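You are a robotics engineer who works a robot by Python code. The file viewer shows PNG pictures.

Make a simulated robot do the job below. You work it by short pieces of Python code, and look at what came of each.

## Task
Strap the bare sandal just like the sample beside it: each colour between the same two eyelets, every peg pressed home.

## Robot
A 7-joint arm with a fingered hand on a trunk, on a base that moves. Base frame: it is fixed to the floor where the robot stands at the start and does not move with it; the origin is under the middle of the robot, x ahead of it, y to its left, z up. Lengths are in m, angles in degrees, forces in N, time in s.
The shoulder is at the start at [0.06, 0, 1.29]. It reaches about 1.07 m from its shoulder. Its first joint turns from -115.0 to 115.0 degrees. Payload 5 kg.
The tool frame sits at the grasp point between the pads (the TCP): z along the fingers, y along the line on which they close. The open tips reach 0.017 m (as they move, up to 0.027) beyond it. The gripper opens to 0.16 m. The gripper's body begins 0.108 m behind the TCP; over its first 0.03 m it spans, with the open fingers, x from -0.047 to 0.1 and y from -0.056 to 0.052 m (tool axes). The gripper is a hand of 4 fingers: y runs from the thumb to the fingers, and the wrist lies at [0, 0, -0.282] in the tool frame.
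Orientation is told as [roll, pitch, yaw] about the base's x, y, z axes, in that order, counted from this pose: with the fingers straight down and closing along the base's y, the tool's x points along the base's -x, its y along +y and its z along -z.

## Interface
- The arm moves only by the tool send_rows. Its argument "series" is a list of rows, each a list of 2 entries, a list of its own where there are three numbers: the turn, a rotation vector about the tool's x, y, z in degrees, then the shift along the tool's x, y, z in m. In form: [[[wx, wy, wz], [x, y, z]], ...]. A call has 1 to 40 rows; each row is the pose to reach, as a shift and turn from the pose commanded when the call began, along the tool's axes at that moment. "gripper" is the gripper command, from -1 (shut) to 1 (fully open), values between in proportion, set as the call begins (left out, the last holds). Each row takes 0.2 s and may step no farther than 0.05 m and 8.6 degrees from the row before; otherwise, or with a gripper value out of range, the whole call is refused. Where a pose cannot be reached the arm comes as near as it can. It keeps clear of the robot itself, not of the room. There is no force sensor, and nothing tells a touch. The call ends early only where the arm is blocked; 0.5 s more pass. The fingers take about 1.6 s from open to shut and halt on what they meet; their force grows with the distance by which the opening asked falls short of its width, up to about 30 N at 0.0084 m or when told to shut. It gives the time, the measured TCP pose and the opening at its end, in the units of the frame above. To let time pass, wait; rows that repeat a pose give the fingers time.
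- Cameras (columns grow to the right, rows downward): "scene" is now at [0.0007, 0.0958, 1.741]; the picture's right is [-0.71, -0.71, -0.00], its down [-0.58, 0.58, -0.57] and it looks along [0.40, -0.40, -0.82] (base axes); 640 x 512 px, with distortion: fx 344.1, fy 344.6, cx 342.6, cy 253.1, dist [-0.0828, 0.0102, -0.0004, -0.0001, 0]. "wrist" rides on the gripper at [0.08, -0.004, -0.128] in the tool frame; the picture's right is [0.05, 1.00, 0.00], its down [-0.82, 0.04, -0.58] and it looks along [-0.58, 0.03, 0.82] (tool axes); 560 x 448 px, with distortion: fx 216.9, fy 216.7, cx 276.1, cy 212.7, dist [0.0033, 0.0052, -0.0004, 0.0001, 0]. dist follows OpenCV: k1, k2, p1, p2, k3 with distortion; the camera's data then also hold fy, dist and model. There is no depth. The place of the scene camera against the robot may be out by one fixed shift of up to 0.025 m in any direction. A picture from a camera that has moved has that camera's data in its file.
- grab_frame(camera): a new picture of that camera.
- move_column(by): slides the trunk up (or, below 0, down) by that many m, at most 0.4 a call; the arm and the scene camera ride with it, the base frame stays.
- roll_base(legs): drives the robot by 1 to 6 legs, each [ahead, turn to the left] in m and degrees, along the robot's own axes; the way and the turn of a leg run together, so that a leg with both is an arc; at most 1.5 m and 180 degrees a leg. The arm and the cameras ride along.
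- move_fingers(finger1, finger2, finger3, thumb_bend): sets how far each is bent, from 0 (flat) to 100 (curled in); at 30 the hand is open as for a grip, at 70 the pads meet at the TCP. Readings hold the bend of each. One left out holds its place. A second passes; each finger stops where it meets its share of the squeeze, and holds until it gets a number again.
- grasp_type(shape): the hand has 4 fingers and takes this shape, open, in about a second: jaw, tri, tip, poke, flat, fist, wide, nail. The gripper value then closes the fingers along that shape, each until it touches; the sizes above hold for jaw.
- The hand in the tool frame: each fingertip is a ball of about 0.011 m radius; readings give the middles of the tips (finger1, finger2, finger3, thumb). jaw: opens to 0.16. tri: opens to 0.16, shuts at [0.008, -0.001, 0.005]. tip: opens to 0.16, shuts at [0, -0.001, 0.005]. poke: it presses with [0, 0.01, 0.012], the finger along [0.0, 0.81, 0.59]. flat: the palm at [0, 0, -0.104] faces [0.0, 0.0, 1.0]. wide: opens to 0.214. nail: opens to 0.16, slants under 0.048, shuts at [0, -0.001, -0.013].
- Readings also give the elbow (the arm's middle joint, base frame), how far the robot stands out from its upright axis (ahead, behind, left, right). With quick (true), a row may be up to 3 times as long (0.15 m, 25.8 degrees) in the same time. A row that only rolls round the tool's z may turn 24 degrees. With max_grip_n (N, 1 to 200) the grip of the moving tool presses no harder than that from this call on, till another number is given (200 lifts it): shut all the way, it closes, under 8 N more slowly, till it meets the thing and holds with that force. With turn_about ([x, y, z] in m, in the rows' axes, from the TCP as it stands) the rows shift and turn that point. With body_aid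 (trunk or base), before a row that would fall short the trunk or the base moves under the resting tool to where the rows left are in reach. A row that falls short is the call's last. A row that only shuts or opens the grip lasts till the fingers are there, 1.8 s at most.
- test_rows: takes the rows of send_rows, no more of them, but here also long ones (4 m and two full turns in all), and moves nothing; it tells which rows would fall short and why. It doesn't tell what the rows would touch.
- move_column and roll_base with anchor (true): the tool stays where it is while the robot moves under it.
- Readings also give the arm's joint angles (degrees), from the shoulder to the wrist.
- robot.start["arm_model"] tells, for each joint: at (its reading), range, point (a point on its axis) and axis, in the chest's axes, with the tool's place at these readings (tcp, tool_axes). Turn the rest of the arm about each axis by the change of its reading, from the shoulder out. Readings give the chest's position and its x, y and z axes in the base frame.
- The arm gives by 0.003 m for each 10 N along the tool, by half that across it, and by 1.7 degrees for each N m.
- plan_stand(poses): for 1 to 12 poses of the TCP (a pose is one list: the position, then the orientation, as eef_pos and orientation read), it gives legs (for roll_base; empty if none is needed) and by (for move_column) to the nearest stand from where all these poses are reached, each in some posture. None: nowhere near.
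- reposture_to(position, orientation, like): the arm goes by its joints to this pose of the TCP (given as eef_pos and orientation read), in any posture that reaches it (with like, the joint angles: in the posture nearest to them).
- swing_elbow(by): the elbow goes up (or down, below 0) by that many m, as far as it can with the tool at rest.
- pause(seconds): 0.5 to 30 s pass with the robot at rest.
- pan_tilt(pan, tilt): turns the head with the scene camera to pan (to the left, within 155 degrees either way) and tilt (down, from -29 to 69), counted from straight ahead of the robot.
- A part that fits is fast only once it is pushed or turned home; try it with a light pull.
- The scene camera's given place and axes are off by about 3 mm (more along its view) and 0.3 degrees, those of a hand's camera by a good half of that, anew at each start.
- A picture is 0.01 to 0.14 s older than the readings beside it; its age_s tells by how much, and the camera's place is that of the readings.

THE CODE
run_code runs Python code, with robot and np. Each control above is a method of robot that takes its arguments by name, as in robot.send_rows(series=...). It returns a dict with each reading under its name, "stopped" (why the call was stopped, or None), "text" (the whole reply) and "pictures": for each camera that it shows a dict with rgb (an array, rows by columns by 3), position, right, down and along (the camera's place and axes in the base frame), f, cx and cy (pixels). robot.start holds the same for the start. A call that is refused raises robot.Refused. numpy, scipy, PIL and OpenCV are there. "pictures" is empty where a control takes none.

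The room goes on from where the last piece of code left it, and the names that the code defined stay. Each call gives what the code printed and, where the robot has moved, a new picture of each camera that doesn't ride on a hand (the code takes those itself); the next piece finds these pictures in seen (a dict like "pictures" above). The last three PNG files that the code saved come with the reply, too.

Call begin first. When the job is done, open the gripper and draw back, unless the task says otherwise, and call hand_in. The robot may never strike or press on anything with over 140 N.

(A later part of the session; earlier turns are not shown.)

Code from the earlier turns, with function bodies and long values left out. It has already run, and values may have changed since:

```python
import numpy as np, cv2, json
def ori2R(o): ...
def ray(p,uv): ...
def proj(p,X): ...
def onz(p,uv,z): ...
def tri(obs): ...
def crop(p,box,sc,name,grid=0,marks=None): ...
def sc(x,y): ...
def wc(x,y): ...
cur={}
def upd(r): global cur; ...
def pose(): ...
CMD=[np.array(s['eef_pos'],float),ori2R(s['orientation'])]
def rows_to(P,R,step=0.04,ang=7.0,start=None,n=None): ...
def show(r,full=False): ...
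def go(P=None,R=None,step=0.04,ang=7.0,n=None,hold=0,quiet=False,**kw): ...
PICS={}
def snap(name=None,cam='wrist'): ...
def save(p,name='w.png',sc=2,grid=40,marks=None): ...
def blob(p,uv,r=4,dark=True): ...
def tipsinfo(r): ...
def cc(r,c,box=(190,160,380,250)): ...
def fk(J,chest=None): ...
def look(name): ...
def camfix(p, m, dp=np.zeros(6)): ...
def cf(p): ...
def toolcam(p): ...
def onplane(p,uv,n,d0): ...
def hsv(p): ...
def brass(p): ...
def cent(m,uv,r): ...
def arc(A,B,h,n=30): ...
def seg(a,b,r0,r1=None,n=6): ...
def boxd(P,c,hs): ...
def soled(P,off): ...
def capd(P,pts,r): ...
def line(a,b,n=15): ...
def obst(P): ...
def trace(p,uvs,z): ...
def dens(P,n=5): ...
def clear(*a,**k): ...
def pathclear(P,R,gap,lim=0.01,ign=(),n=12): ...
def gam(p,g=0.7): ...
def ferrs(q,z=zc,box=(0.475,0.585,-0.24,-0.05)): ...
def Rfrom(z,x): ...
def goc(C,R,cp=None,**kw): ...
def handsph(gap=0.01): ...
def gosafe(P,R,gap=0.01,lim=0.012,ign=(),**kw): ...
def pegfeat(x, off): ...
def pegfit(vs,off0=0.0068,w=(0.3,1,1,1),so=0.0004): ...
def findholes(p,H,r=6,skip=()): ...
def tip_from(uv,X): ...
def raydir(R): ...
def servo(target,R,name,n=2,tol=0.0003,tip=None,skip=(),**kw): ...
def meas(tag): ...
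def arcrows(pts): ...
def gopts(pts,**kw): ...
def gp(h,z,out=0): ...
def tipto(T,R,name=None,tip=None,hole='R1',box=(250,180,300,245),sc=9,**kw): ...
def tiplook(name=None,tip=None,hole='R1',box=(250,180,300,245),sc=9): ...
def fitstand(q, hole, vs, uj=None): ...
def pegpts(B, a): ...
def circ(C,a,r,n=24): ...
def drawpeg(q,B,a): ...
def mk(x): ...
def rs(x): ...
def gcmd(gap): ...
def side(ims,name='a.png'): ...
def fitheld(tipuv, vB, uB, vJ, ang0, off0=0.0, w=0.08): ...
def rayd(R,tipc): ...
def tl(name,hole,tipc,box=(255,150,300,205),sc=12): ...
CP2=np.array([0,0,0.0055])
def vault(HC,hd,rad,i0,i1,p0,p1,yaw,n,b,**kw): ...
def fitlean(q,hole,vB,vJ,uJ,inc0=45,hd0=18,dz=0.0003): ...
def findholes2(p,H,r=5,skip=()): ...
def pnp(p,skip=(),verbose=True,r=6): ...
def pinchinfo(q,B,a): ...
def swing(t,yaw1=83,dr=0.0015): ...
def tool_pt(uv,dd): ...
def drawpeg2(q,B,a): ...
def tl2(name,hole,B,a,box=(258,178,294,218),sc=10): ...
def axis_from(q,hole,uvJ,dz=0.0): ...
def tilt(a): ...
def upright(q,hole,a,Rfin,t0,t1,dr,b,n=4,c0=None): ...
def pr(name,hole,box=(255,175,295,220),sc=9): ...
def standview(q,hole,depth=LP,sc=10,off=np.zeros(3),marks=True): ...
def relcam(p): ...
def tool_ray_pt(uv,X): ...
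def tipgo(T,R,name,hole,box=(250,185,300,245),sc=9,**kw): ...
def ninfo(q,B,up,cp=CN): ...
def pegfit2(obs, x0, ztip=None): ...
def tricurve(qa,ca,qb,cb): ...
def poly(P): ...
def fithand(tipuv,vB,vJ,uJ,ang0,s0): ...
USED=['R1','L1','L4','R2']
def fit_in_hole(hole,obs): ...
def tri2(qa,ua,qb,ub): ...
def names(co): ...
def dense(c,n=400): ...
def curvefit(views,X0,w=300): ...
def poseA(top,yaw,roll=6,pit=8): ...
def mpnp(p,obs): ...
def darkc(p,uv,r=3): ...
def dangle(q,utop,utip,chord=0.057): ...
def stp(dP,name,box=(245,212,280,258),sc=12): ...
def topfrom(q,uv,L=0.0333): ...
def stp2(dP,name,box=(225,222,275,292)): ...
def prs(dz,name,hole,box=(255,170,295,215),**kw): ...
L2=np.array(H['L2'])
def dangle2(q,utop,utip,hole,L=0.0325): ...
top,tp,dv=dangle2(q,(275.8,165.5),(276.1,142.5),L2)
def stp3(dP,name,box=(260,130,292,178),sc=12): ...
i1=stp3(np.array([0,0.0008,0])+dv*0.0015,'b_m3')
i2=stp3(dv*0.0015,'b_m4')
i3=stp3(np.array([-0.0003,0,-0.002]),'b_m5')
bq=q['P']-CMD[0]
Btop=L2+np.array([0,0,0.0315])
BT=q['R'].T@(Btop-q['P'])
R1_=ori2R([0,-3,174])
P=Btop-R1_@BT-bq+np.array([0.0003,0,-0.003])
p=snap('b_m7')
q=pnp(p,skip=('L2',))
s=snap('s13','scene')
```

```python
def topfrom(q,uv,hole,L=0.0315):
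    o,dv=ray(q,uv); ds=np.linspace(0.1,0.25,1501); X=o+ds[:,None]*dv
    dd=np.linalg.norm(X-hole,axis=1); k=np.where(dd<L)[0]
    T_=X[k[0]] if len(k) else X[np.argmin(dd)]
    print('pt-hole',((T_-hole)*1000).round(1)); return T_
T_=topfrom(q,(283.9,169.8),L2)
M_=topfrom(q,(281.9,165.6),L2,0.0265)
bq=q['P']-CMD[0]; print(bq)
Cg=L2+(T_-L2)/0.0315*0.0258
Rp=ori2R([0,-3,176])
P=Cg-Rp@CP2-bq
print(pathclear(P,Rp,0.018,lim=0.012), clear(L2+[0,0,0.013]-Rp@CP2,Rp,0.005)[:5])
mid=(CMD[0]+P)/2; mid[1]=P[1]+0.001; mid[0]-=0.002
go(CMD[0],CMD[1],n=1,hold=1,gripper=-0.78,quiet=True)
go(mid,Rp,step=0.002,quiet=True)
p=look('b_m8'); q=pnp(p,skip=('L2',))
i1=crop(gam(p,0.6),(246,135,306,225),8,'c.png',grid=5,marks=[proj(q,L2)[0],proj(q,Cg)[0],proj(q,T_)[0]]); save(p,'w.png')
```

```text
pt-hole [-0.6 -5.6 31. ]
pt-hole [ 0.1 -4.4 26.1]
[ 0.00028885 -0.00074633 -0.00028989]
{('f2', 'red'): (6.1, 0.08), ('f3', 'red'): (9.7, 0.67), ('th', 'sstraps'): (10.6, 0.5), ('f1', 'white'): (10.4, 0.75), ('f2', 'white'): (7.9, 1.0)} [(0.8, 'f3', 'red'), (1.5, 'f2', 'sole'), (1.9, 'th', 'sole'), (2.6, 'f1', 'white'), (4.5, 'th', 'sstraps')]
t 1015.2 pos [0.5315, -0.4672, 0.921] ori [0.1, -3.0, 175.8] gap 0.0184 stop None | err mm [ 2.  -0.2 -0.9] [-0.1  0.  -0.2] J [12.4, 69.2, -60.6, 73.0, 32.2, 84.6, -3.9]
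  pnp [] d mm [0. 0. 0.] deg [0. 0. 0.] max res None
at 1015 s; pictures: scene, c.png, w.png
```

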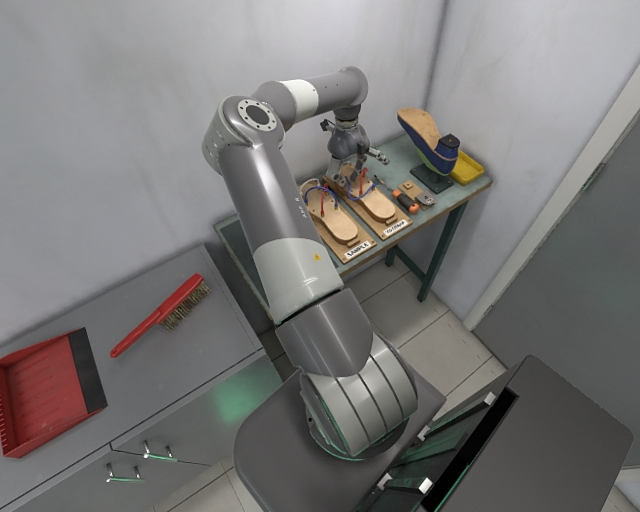

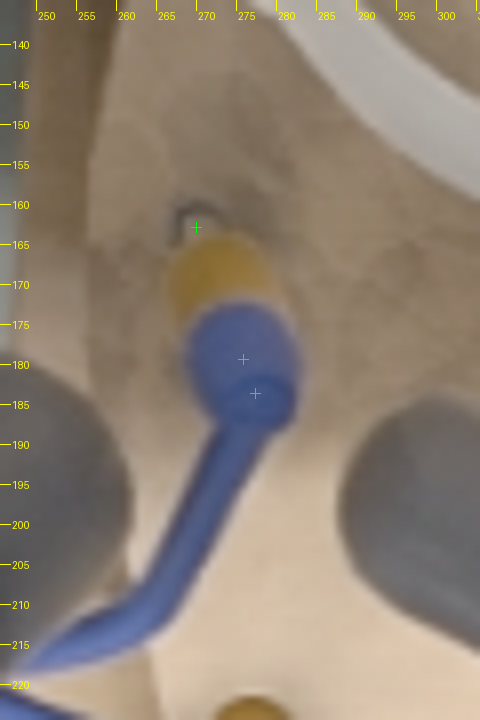

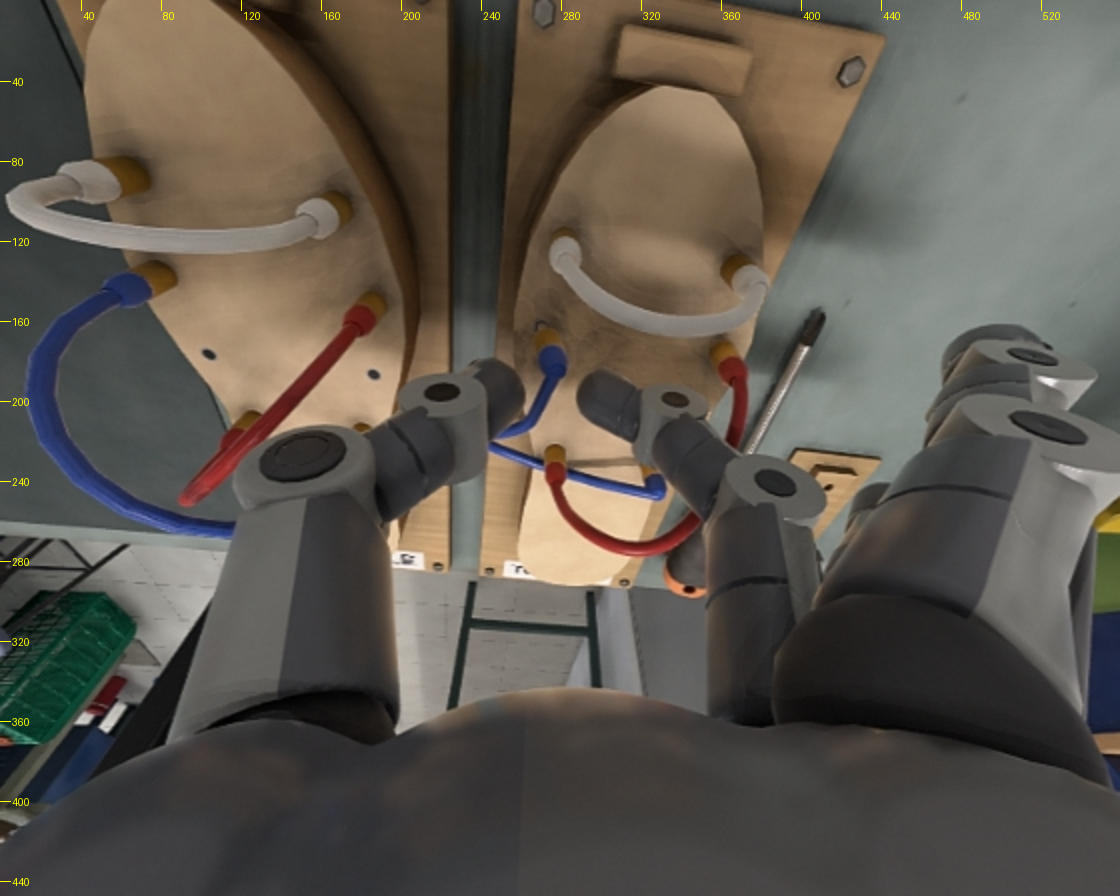

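```python
go(P,Rp,step=0.002,quiet=True)
p=look('b_m9'); q=pnp(p,skip=('L2',)); print(((q['P']+q['R']@CP2-Cg)*1000).round(1))
i1=crop(gam(p,0.6),(246,155,306,225),11,'c.png',grid=5,marks=[proj(q,L2)[0],proj(q,Cg)[0],proj(q,q['P']+q['R']@CP2)[0]]); save(p,'w.png')
```

```text
t 1017.7 pos [0.5427, -0.4675, 0.9188] ori [0.1, -3.0, 175.8] gap 0.0184 stop None | err mm [ 0.5  0.5 -1.1] [-0.1  0.  -0.2] J [13.1, 70.2, -60.3, 70.2, 31.9, 85.6, -2.5]
  pnp [] d mm [0. 0. 0.] deg [0. 0. 0.] max res None
[-0.6  0.1 -0.3]
at 1018 s; pictures: scene, c.png, w.png
```

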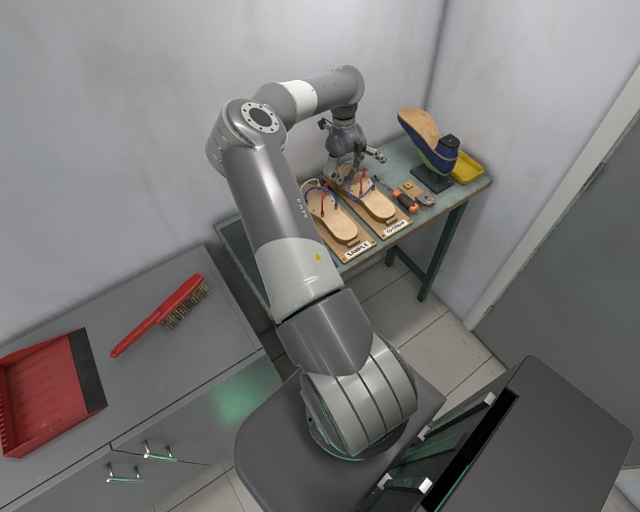

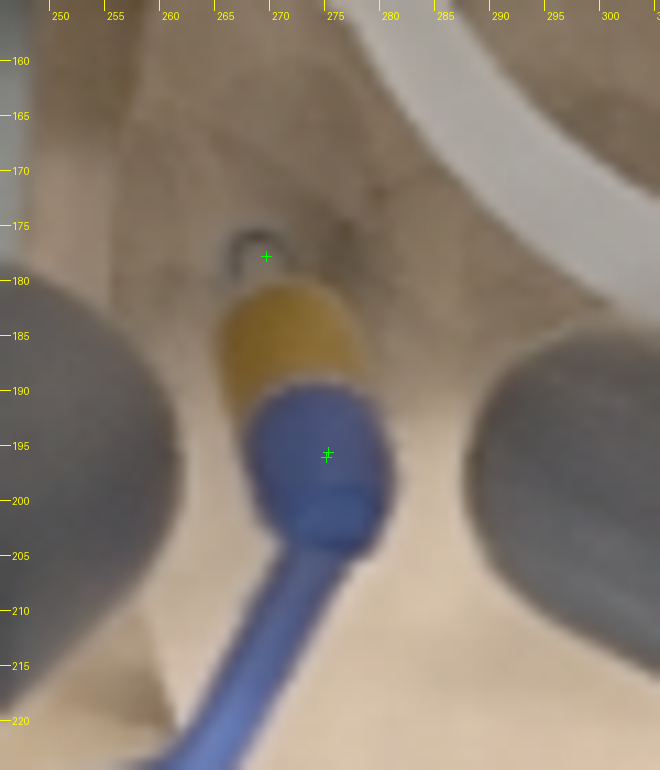

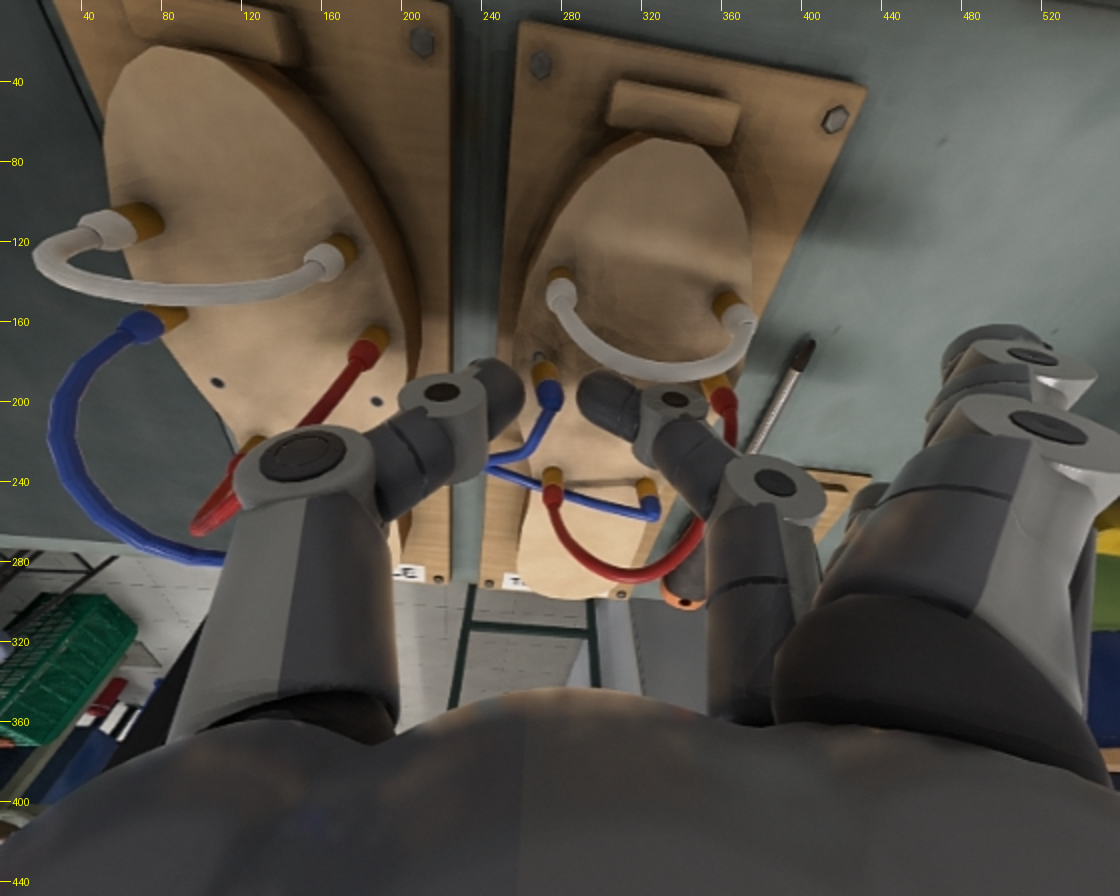

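```python
go(CMD[0]+np.array([0.0002,0.0015,0.0003]),Rp,n=2,quiet=True)
go(CMD[0],Rp,n=1,hold=6,gripper=-1,max_grip_n=4,quiet=True); tipsinfo(cur)
p=look('b_n0'); q=pnp(p,skip=('L2',)); i1=crop(gam(p,0.6),(255,168,295,215),10,'c.png',grid=5)
go(CMD[0]+np.array([0.0,0.003,0.0]),Rp,n=3,quiet=True)
p=look('b_n1'); q=pnp(p,skip=('L2',)); print(((q['P']+q['R']@CP2-L2)*1000).round(1))
i2=crop(gam(p,0.6),(255,168,295,215),10,'c.png',grid=5,marks=[proj(q,L2)[0],proj(q,L2+[0,0,0.026])[0]])
side([i1,i2],'a.png'); tipsinfo(cur); save(p,'w.png')
```

```text
tip gap 0.0074 bend [19.0, 68.0, 19.0, 68.0] [[0.0294, 0.1057, -0.0006], [0.0003, 0.0138, 0.0063], [-0.0298, 0.1047, -0.0016], [0.0, -0.0147, 0.0039]]
t 1020.9 pos [0.5433, -0.4674, 0.92] ori [0.1, -3.0, 175.8] gap 0.0074 stop None | err mm [ 0.9 -0.9 -0.2] [-0.1  0.  -0.2] J [12.9, 70.1, -60.3, 70.4, 31.8, 85.6, -2.5]
  pnp [] d mm [0. 0. 0.] deg [0. 0. 0.] max res None
t 1022.4 pos [0.5435, -0.4628, 0.9196] ori [0.1, -3.0, 175.8] gap 0.0073 stop None | err mm [ 1.1  0.7 -0.6] [-0.1  0.  -0.2] J [12.4, 69.9, -60.3, 71.0, 32.0, 85.3, -2.4]
  pnp [] d mm [0. 0. 0.] deg [0. 0. 0.] max res None
[-0.5  0.1 25.7]
tip gap 0.0073 bend [19.0, 68.0, 19.0, 68.0] [[0.0294, 0.1057, -0.0006], [0.0003, 0.0138, 0.0063], [-0.0298, 0.1047, -0.0016], [0.0, -0.0147, 0.0039]]
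at 1022 s; pictures: scene, c.png, a.png, w.png
```

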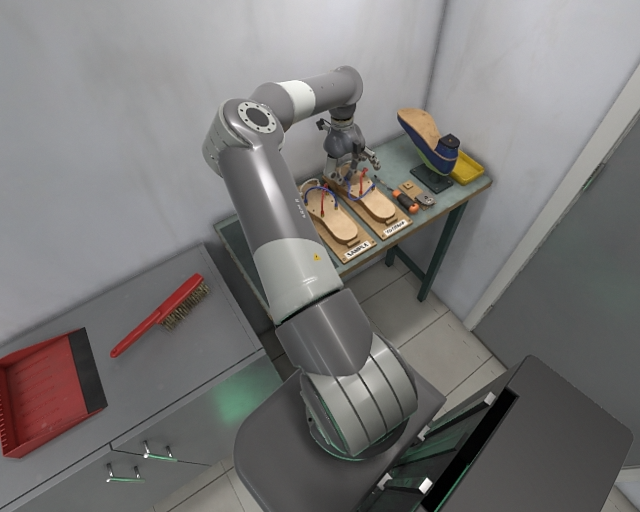

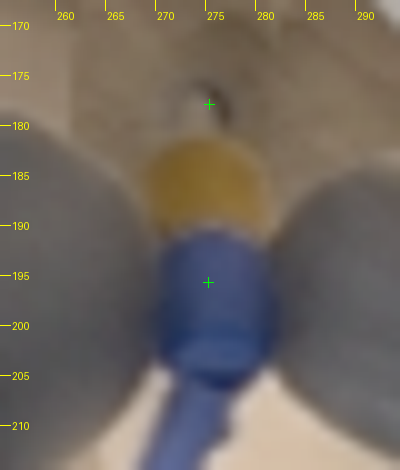

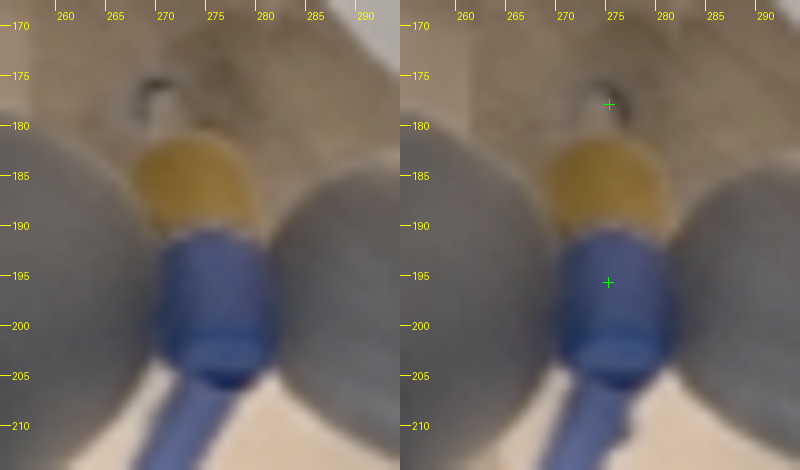

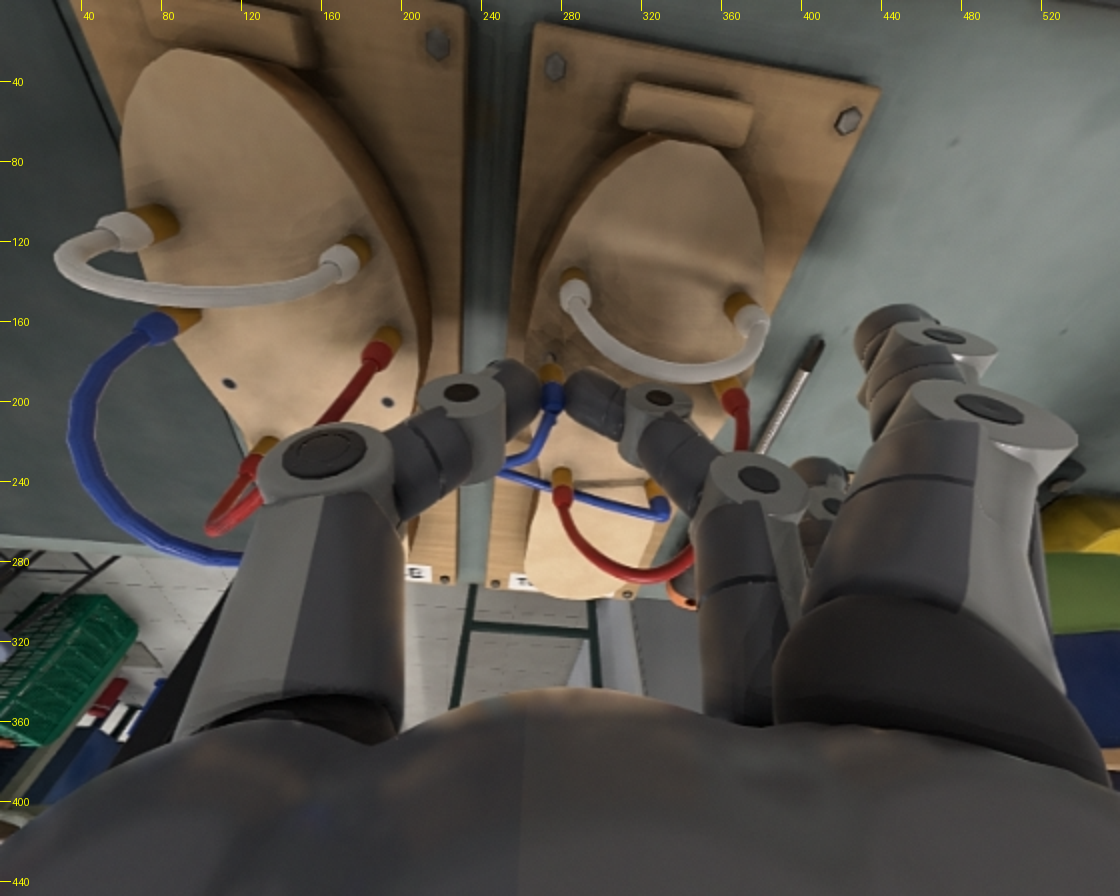

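```python
go(CMD[0]+np.array([0.0003,0,0]),Rp,n=1,hold=3,gripper=-1,max_grip_n=18,quiet=True); tipsinfo(cur)
ims=[prs(-0.0025,'b_n2%d'%k,'L2') for k in range(3)]
side(ims,'a.png'); tipsinfo(cur); save(PICS['b_n22'],'w.png')
```

```text
tip gap 0.0061 bend [26.0, 69.0, 25.0, 69.0] [[0.0301, 0.0955, 0.0036], [-0.0001, 0.0116, 0.006], [-0.0306, 0.0971, 0.004], [0.0009, -0.0137, 0.0035]]
t 1024.9 pos [0.5427, -0.4627, 0.9181] ori [0.2, -3.0, 175.8] gap 0.0062 stop None | err mm [-0.   0.8  0.4] [-0.2  0.  -0.2] J [12.4, 70.0, -60.2, 71.1, 32.2, 85.0, -2.3]
  pnp [] d mm [0. 0. 0.] deg [0. 0. 0.] max res None
pinch-hole [-0.8  0.2 23.7] bias [-0.5 -0.5  0.2] gap 0.0062 [26.0, 69.0, 26.0, 69.0]
t 1026.2 pos [0.5436, -0.4636, 0.916] ori [0.2, -3.0, 175.8] gap 0.0061 stop None | err mm [ 0.9 -0.1  0.8] [-0.2  0.  -0.2] J [12.5, 70.2, -60.1, 70.9, 32.2, 84.9, -2.2]
  pnp [] d mm [0. 0. 0.] deg [0. 0. 0.] max res None
pinch-hole [-0.3 -0.3 21.4] bias [-0.1 -0.9  0.4] gap 0.0061 [26.0, 69.0, 26.0, 69.0]
t 1027.6 pos [0.5445, -0.4643, 0.914] ori [0.2, -3.0, 175.8] gap 0.0061 stop None | err mm [ 1.8 -0.8  1.3] [-0.2  0.  -0.2] J [12.5, 70.3, -60.0, 71.0, 32.4, 84.6, -2.2]
  pnp [] d mm [0. 0. 0.] deg [0. 0. 0.] max res None
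pinch-hole [ 0.1 -0.6 19.1] bias [ 0.4 -1.3  0.7] gap 0.0061 [26.0, 69.0, 26.0, 69.0]
tip gap 0.0061 bend [26.0, 69.0, 26.0, 69.0] [[0.0302, 0.0945, 0.0047], [0.0001, 0.013, 0.0061], [-0.0294, 0.0951, 0.0045], [-0.0006, -0.0135, 0.0034]]
at 1028 s; pictures: scene, a.png, w.png
```

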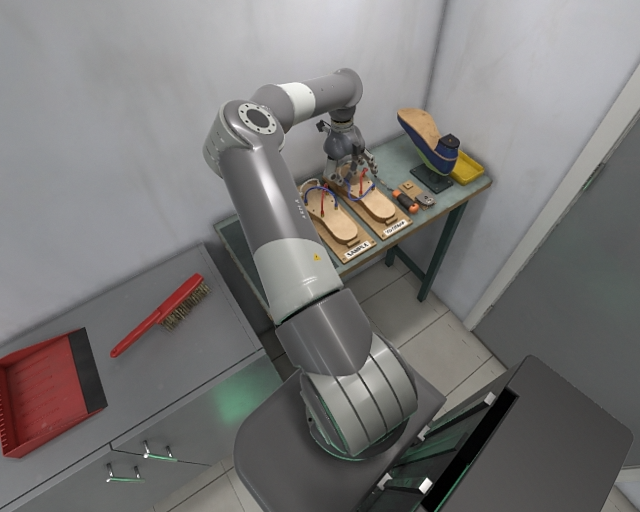

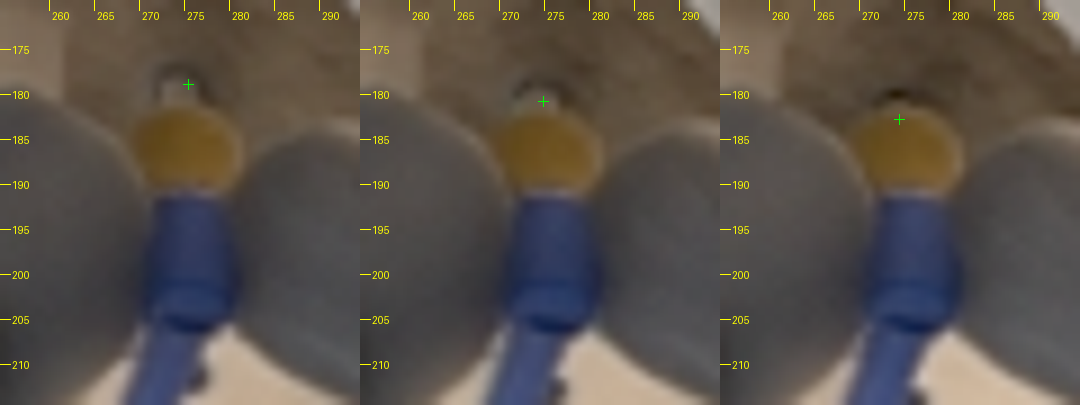

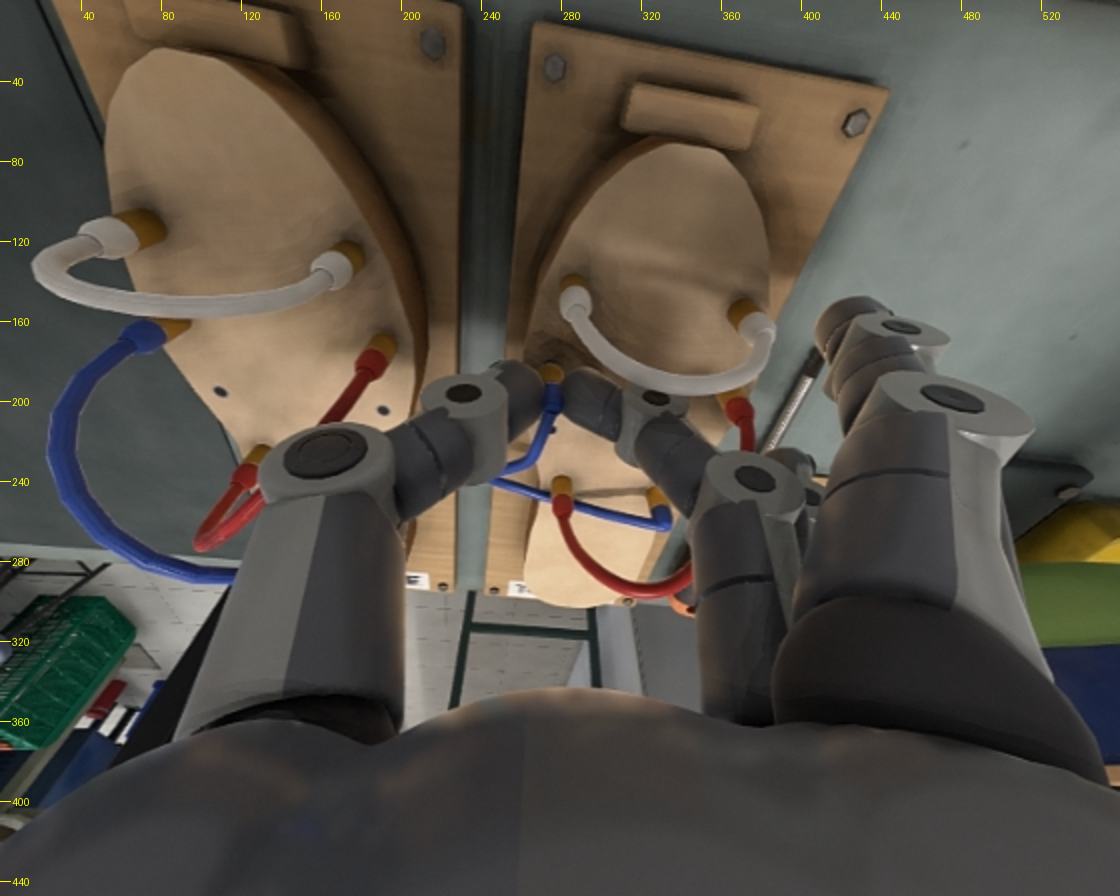

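```python
go(CMD[0]+np.array([0,0,0.001]),Rp,n=1,hold=3,gripper=-0.84,max_grip_n=200,quiet=True)
go(CMD[0]+np.array([-0.0007,0.0002,0.0015]),Rp,n=2,quiet=True)
ims=[prs(0,'b_n3','L2')]
go(CMD[0],Rp,n=1,hold=5,gripper=-1,max_grip_n=8,quiet=True)
go(CMD[0],Rp,n=1,hold=3,gripper=-1,max_grip_n=200,quiet=True); tipsinfo(cur)
ims.append(prs(-0.004,'b_n40','L2'))
ims.append(prs(-0.003,'b_n41','L2'))
side(ims,'a.png'); tipsinfo(cur)
```

```text
t 1030.3 pos [0.5424, -0.4635, 0.9151] ori [0.1, -3.0, 175.8] gap 0.0129 stop None | err mm [ 0.4 -0.2 -0.1] [-0.1  0.  -0.2] J [12.4, 70.1, -60.0, 71.3, 32.3, 84.7, -2.3]
  pnp ['L2'] d mm [-2.31  1.9   0.49] deg [0.01 0.01 0.  ] max res 0.02
pinch-hole [-3.6  1.8 21.4] bias [-2.6  0.9  0.5] gap 0.0129 [1.0, 66.0, 1.0, 67.0]
tip gap 0.0068 bend [28.0, 69.0, 18.0, 68.0] [[0.0302, 0.093, 0.0059], [0.0005, 0.0129, 0.0063], [-0.0296, 0.1056, 0.0], [0.0, -0.0141, 0.0032]]
t 1035.3 pos [0.5423, -0.4639, 0.9131] ori [0.2, -3.0, 175.8] gap 0.0067 stop None | err mm [ 0.3 -0.6  1.9] [-0.2  0.  -0.2] J [12.4, 70.3, -59.9, 71.2, 32.5, 84.4, -2.2]
  pnp [] d mm [0. 0. 0.] deg [0. 0. 0.] max res None
pinch-hole [-1.3 -0.3 17.9] bias [-0.4 -1.2  1. ] gap 0.0067 [28.0, 69.0, 23.0, 68.0]
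t 1036.3 pos [0.5427, -0.4646, 0.9119] ori [0.2, -2.9, 175.7] gap 0.0071 stop None | err mm [ 0.7 -1.3  3.7] [-0.2 -0.1 -0.3] J [12.6, 70.4, -59.9, 71.1, 32.6, 84.3, -2.2]
  pnp [] d mm [0. 0. 0.] deg [0. 0. 0.] max res None
pinch-hole [-0.8 -1.3 17.7] bias [ 0.2 -2.2  3.7] gap 0.0071 [28.0, 69.0, 23.0, 68.0]
tip gap 0.0071 bend [28.0, 69.0, 23.0, 68.0] [[0.0303, 0.0939, 0.0046], [0.0006, 0.0125, 0.0055], [-0.03, 0.0982, 0.0032], [-0.0001, -0.0134, 0.0023]]
at 1036 s; pictures: scene, a.png
```

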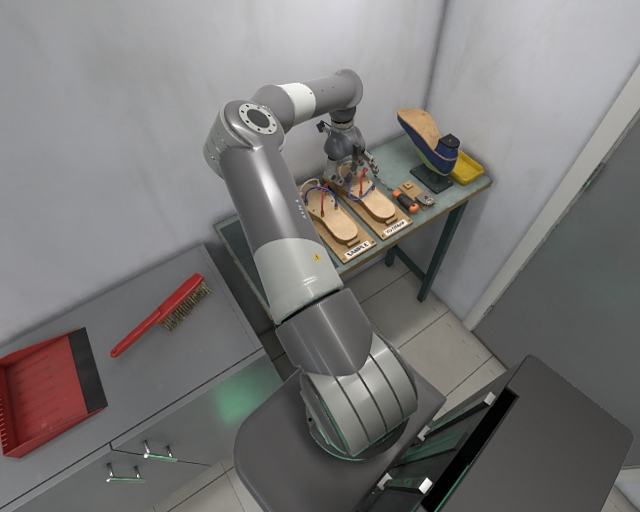

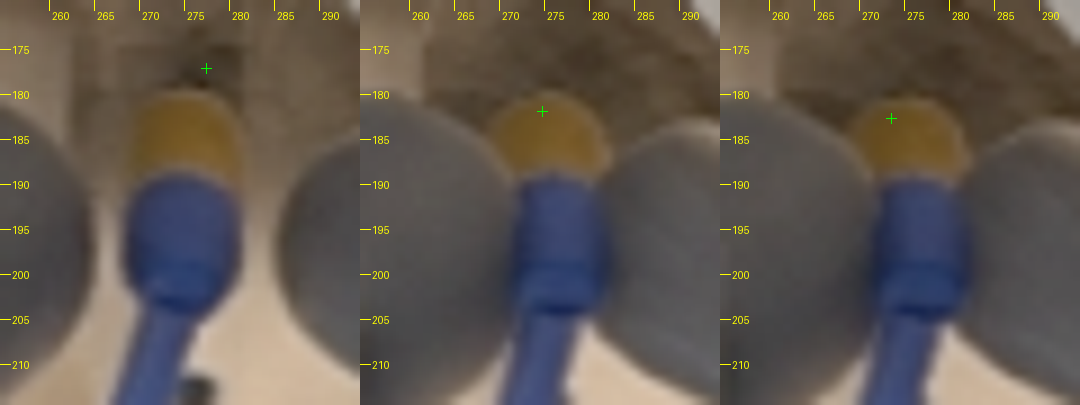

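```python
save(PICS['b_n41'],'w.png')
s=snap('s14','scene'); crop(gam(s,0.8),(320,145,400,215),12,'s.png',grid=10)
for t in cur['fingertips']: print((q['P']*0+np.array(cur['eef_pos'])+CMD[1]@np.array(t)).round(4))
```

```text
[ 0.5661 -0.5604  0.9057]
[ 0.5421 -0.4771  0.9064]
[ 0.5058 -0.5605  0.9103]
[ 0.5434 -0.4512  0.9096]
at 1036 s; pictures: w.png, s.png
```

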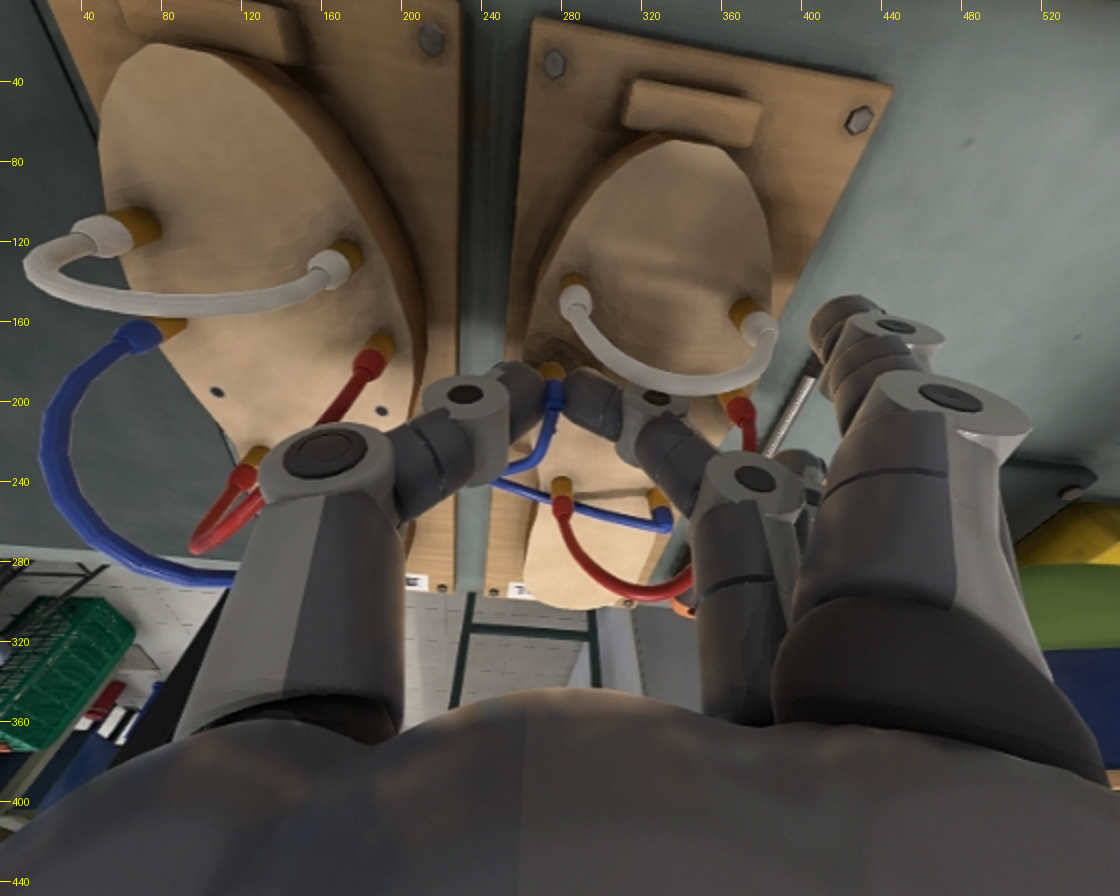

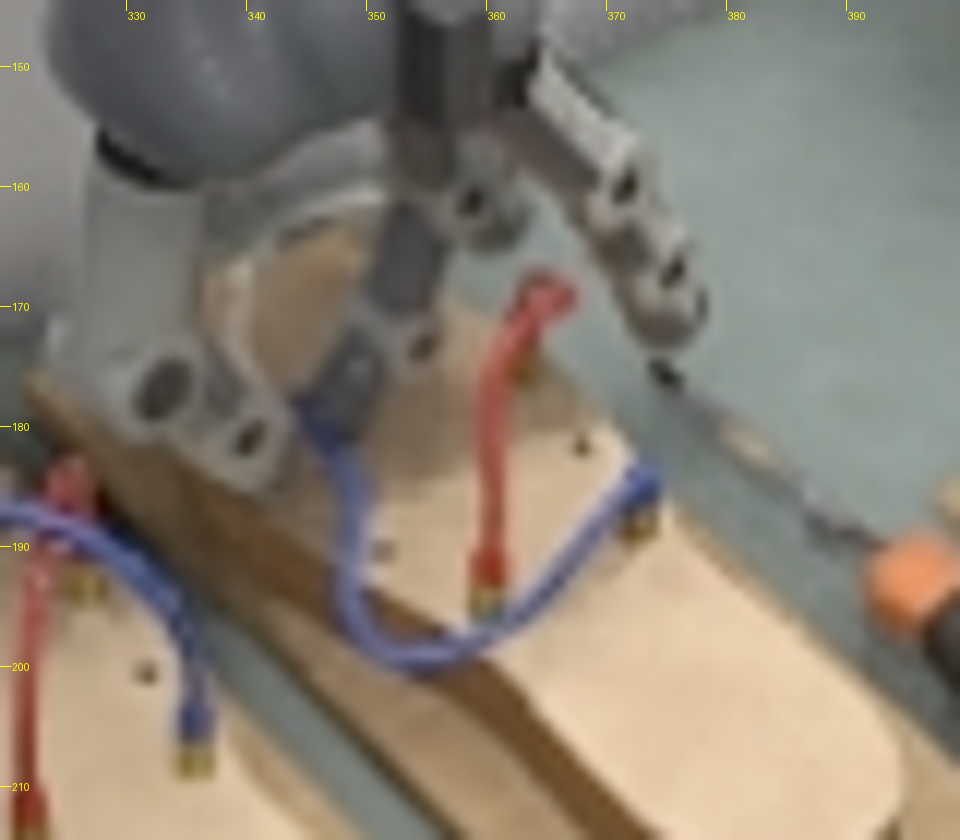

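```python
ims=[prs(-0.003,'b_n42','L2')]
ims.append(prs(-0.0025,'b_n43','L2'))
side(ims,'a.png'); tipsinfo(cur)
```

```text
t 1037.6 pos [0.543, -0.4636, 0.9111] ori [0.3, -2.9, 175.7] gap 0.0072 stop None | err mm [ 1.  -0.3  5.9] [-0.3 -0.1 -0.3] J [12.5, 70.5, -59.8, 71.2, 32.8, 84.1, -2.0]
  pnp [] d mm [0. 0. 0.] deg [0. 0. 0.] max res None
pinch-hole [-0.5 -0.3 16.9] bias [ 0.5 -1.2  5.9] gap 0.0072 [28.0, 70.0, 23.0, 68.0]
t 1038.8 pos [0.5425, -0.4632, 0.9101] ori [0.3, -2.8, 175.8] gap 0.0078 stop None | err mm [0.5 0.1 7.4] [-0.3 -0.2 -0.2] J [12.6, 70.6, -59.7, 71.2, 32.9, 83.9, -2.0]
  pnp [] d mm [0. 0. 0.] deg [0. 0. 0.] max res None
pinch-hole [-1.   0.1 15.9] bias [-0.  -0.8  7.4] gap 0.0078 [28.0, 70.0, 23.0, 68.0]
tip gap 0.0078 bend [28.0, 70.0, 23.0, 68.0] [[0.0303, 0.0939, 0.0046], [0.0005, 0.0119, 0.0047], [-0.03, 0.0982, 0.0032], [-0.0001, -0.0134, 0.0023]]
at 1039 s; pictures: scene, a.png
```

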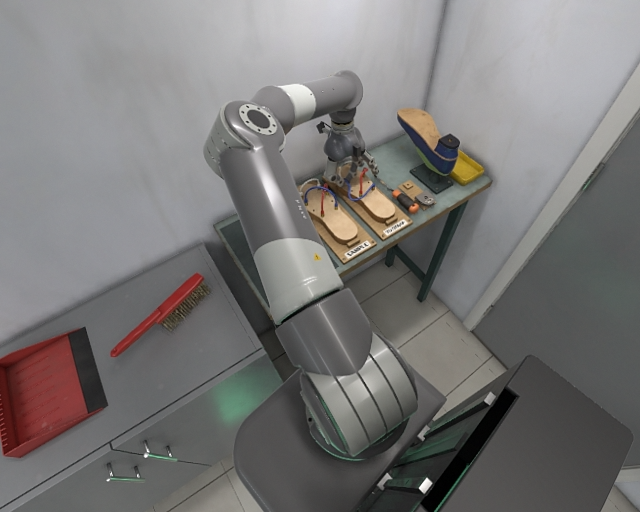

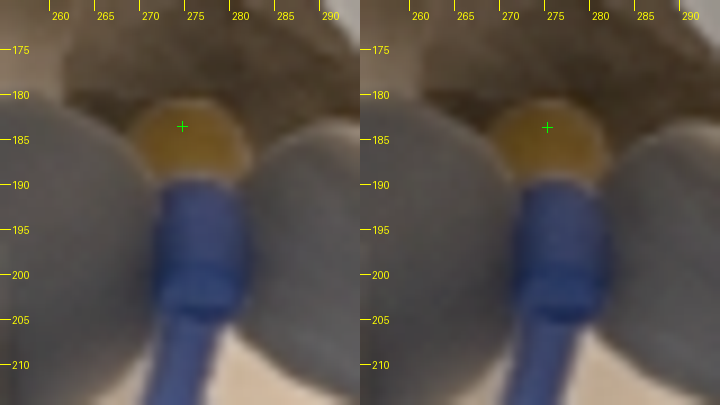

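```python
ims=[prs(-0.002,'b_n44','L2')]
side(ims,'a.png'); tipsinfo(cur)
```

```text
t 1039.9 pos [0.5432, -0.4634, 0.9095] ori [0.3, -2.8, 175.8] gap 0.0078 stop None | err mm [ 1.2 -0.1  8.8] [-0.3 -0.2 -0.2] J [12.6, 70.6, -59.6, 71.2, 33.0, 83.8, -2.0]
  pnp [] d mm [0. 0. 0.] deg [0. 0. 0.] max res None
pinch-hole [-0.3 -0.1 15.3] bias [ 0.7 -1.   8.8] gap 0.0078 [28.0, 70.0, 23.0, 68.0]
tip gap 0.0078 bend [28.0, 70.0, 23.0, 68.0] [[0.0303, 0.0939, 0.0046], [0.0005, 0.0119, 0.0047], [-0.03, 0.0982, 0.0032], [-0.0001, -0.0134, 0.0023]]
at 1040 s; pictures: scene, a.png
```

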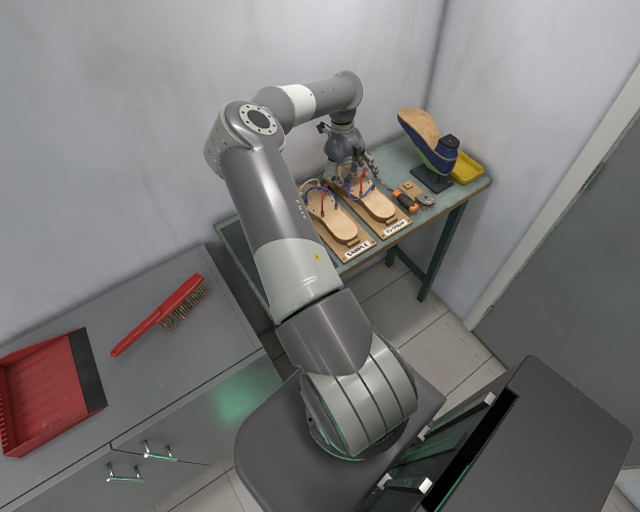

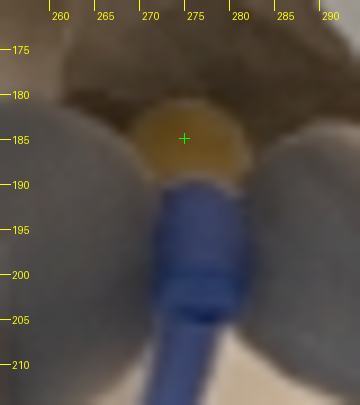

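```python
ims=[prs(-0.002,'b_n45','L2')]
side(ims,'a.png'); tipsinfo(cur)
for n_ in ['b_n3','b_n40','b_n41','b_n42','b_n43','b_n44','b_n45']:
    pp=PICS[n_]; print(n_, pp['tcp'][0], darkc(pp,(190,205) if n_!='b_n3' else (192,203),4).round(2), darkc(pp,(108,196) if n_!='b_n3' else (112,194),5).round(2))
```

```text
t 1041.0 pos [0.543, -0.4634, 0.9061] ori [0.3, -2.8, 175.8] gap 0.0078 stop None | err mm [ 1.  -0.1  7.4] [-0.3 -0.2 -0.2] J [12.6, 70.8, -59.5, 71.2, 33.3, 83.5, -1.9]
  pnp [] d mm [0. 0. 0.] deg [0. 0. 0.] max res None
pinch-hole [-0.5 -0.1 11.9] bias [ 0.5 -1.   7.4] gap 0.0078 [28.0, 70.0, 23.0, 68.0]
tip gap 0.0078 bend [28.0, 70.0, 23.0, 68.0] [[0.0303, 0.0939, 0.0046], [0.0005, 0.0119, 0.0047], [-0.03, 0.0982, 0.0032], [-0.0001, -0.0134, 0.0023]]
b_n3 [ 0.5424 -0.4635  0.9151] [192.39 203.34] [111.34 193.93]
b_n40 [ 0.5423 -0.4639  0.9131] [190.91 204.79] [108.87 195.35]
b_n41 [ 0.5427 -0.4646  0.9119] [190.39 205.09] [108.24 195.64]
b_n42 [ 0.543  -0.4636  0.9111] [190.14 206.32] [107.4  196.99]
b_n43 [ 0.5425 -0.4632  0.9101] [189.59 206.99] [106.44 197.73]
b_n44 [ 0.5432 -0.4634  0.9095] [189.44 207.58] [105.95 198.26]
b_n45 [ 0.543  -0.4634  0.9061] [188.11 210.2 ] [103.28 200.65]
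at 1041 s; pictures: scene, a.png
```

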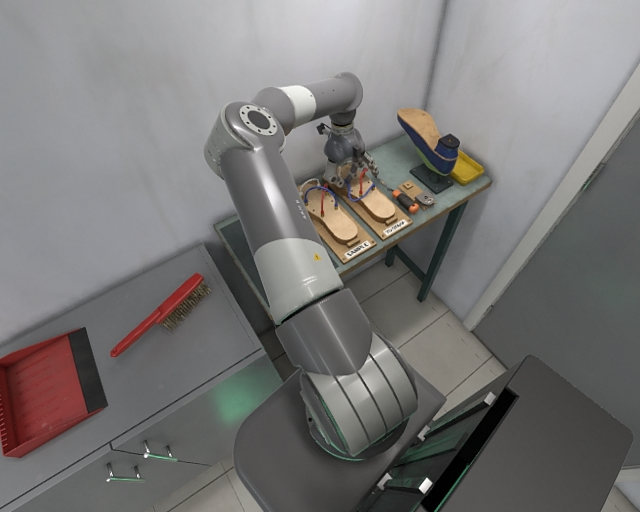

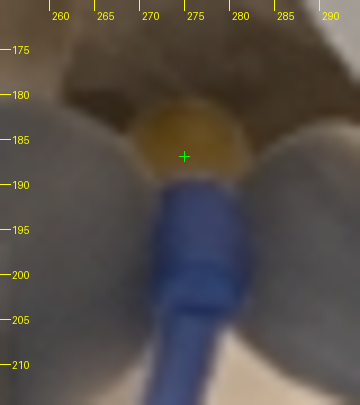

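```python
ims=[prs(0.009,'b_n50','L2')]
go(CMD[0],Rp,n=1,hold=5,gripper=-0.78,max_grip_n=200,quiet=True)
ims.append(prs(0.001,'b_n51','L2'))
side(ims,'a.png'); tipsinfo(cur)
USED.append('L2')
go(CMD[0]+np.array([0,0,0.07]),Rp,step=0.006,quiet=True)
p=look('b_n6'); q=pnp(p); save(p,'w.png')
```

```text
t 1042.4 pos [0.5423, -0.4632, 0.9059] ori [0.1, -3.1, 175.8] gap 0.0065 stop None | err mm [ 0.3  0.1 -1.8] [-0.1  0.1 -0.2] J [12.6, 70.6, -59.4, 71.2, 32.8, 83.8, -2.0]
  pnp [] d mm [0. 0. 0.] deg [0. 0. 0.] max res None
pinch-hole [-1.3  0.  12.6] bias [-0.4 -0.8 -0.9] gap 0.0065 [29.0, 69.0, 27.0, 68.0]
t 1045.4 pos [0.5428, -0.4636, 0.9081] ori [0.1, -3.1, 175.8] gap 0.0186 stop None | err mm [ 0.8 -0.3 -0.6] [-0.1  0.1 -0.2] J [12.7, 70.5, -59.4, 71.2, 32.7, 83.9, -2.0]
  pnp [] d mm [0. 0. 0.] deg [0. 0. 0.] max res None
pinch-hole [-1.1 -0.2 14.2] bias [-0.1 -1.  -0.3] gap 0.0186 [0.0, 65.0, 1.0, 65.0]
tip gap 0.0186 bend [0.0, 65.0, 1.0, 65.0] [[0.0306, 0.1255, -0.0151], [0.0003, 0.0196, 0.0057], [-0.0309, 0.1241, -0.0153], [-0.0003, -0.0229, 0.0042]]
t 1048.9 pos [0.5433, -0.4635, 0.9785] ori [0.1, -3.1, 175.8] gap 0.0186 stop None | err mm [ 1.3 -0.2 -0.2] [-0.1  0.1 -0.2] J [12.1, 65.3, -61.9, 70.2, 26.4, 90.6, -3.3]
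  pnp ['R3'] d mm [ 0.76 -0.06 -0.34] deg [ 0.01 -0.04  0.02] max res 0.02
at 1049 s; pictures: scene, a.png, w.png
```

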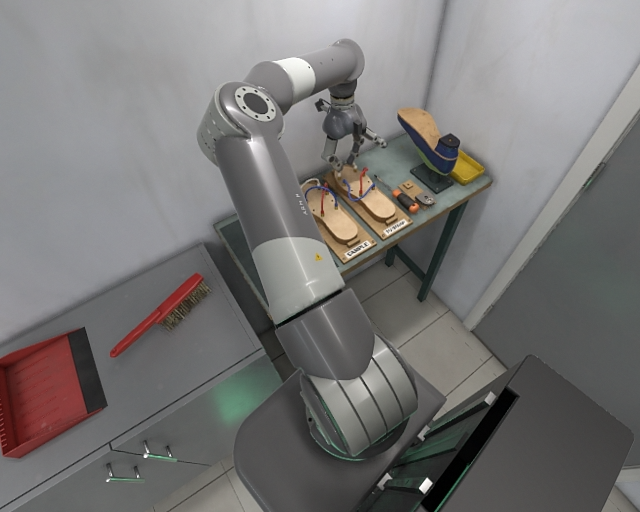

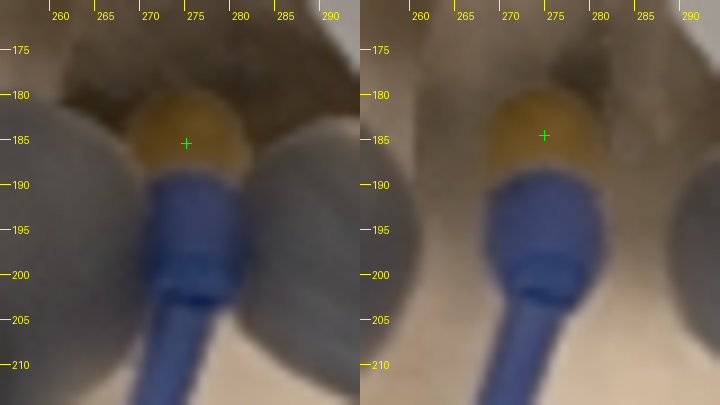

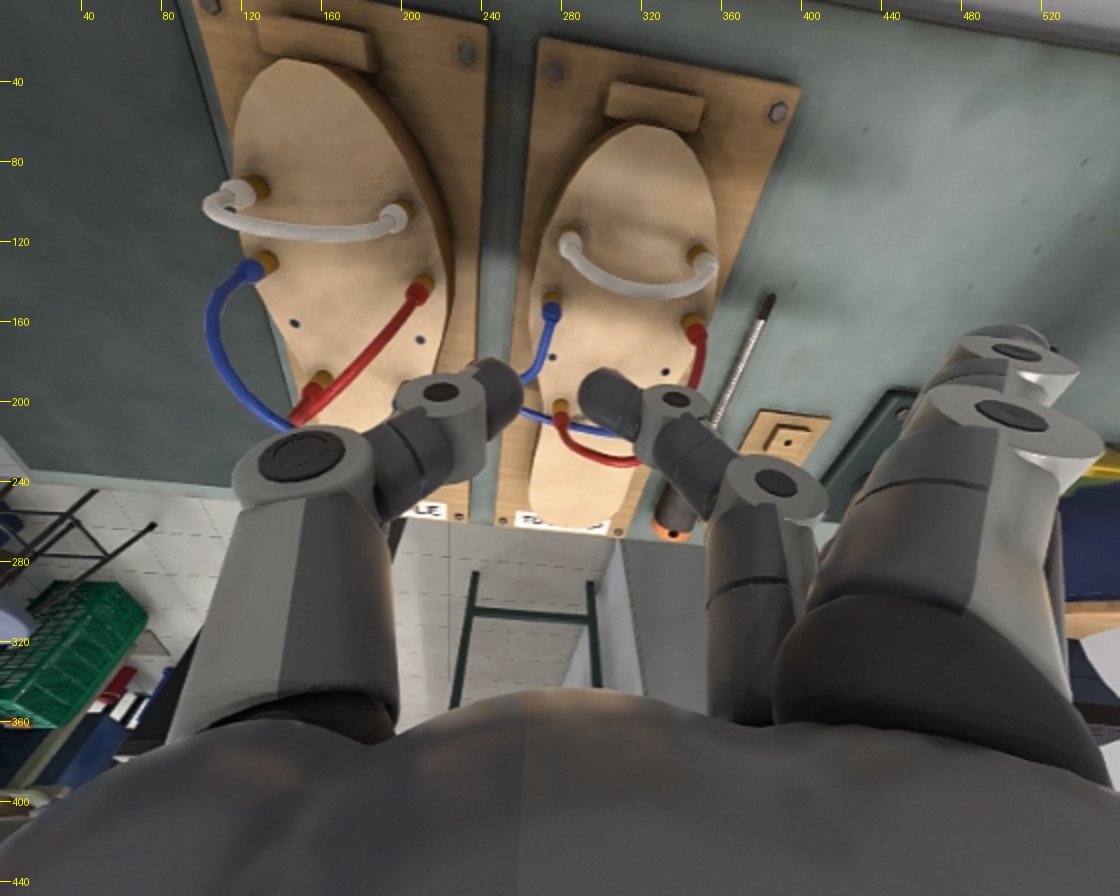

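```python
gosafe(np.array([0.47,-0.46,1.0]),[0,15,180],gap=0.02,step=0.012,ang=5,lim=0.008)
gosafe(np.array([0.40,-0.46,0.99]),[0,30,180],gap=0.02,step=0.012,ang=5,lim=0.008)
p=look('f_1'); qa=pnp(p); save(p,'w1.png')
gosafe(np.array([0.39,-0.465,0.945]),[0,62,182],gap=0.02,step=0.012,ang=5,lim=0.008,ign=('block',))
p=look('f_2'); qb=pnp(p); save(p,'w.png')
```

```text
t 1050.7 pos [0.471, -0.4597, 0.9999] ori [0.0, 15.1, -180.1] gap 0.0186 stop None | err mm [ 1.   0.3 -0.1] [-0.  -0.1 -0.1] J [12.8, 49.7, -59.1, 97.2, 44.4, 73.4, -25.9]
t 1052.3 pos [0.3996, -0.4595, 0.9909] ori [0.2, 29.8, -179.8] gap 0.0186 stop None | err mm [-0.4  0.5  0.9] [-0.2  0.2  0.1] J [25.4, 41.4, -51.8, 111.9, 58.6, 70.4, -51.3]
t 1052.9 pos [0.3997, -0.4595, 0.9908] ori [0.1, 29.7, -180.0] gap 0.0186 stop None | err mm [-0.3  0.5  0.8] [-0.1  0.3 -0. ] J [25.3, 41.4, -51.8, 111.9, 58.5, 70.5, -51.1]
  pnp ['R3', 'L3'] d mm [ 0.6  0.  -0.3] deg [-0.01 -0.01  0.06] max res 0.05
t 1054.7 pos [0.3898, -0.4652, 0.9451] ori [0.2, 62.0, -178.1] gap 0.0186 stop None | err mm [-0.2 -0.2  0.1] [-0.1 -0.  -0.3] J [54.7, 51.7, -29.7, 113.5, 70.7, 96.5, -95.3]
t 1055.3 pos [0.3896, -0.4656, 0.9449] ori [0.2, 61.8, -178.3] gap 0.0186 stop None | err mm [-0.4 -0.6 -0.1] [-0.1  0.2 -0.5] J [54.6, 51.7, -29.8, 113.5, 70.8, 96.5, -95.2]
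  pnp ['R3', 'L3'] d mm [ 0.83 -0.06  0.1 ] deg [ 0.   -0.03 -0.  ] max res 0.04
at 1055 s; pictures: scene, w1.png, w.png
```

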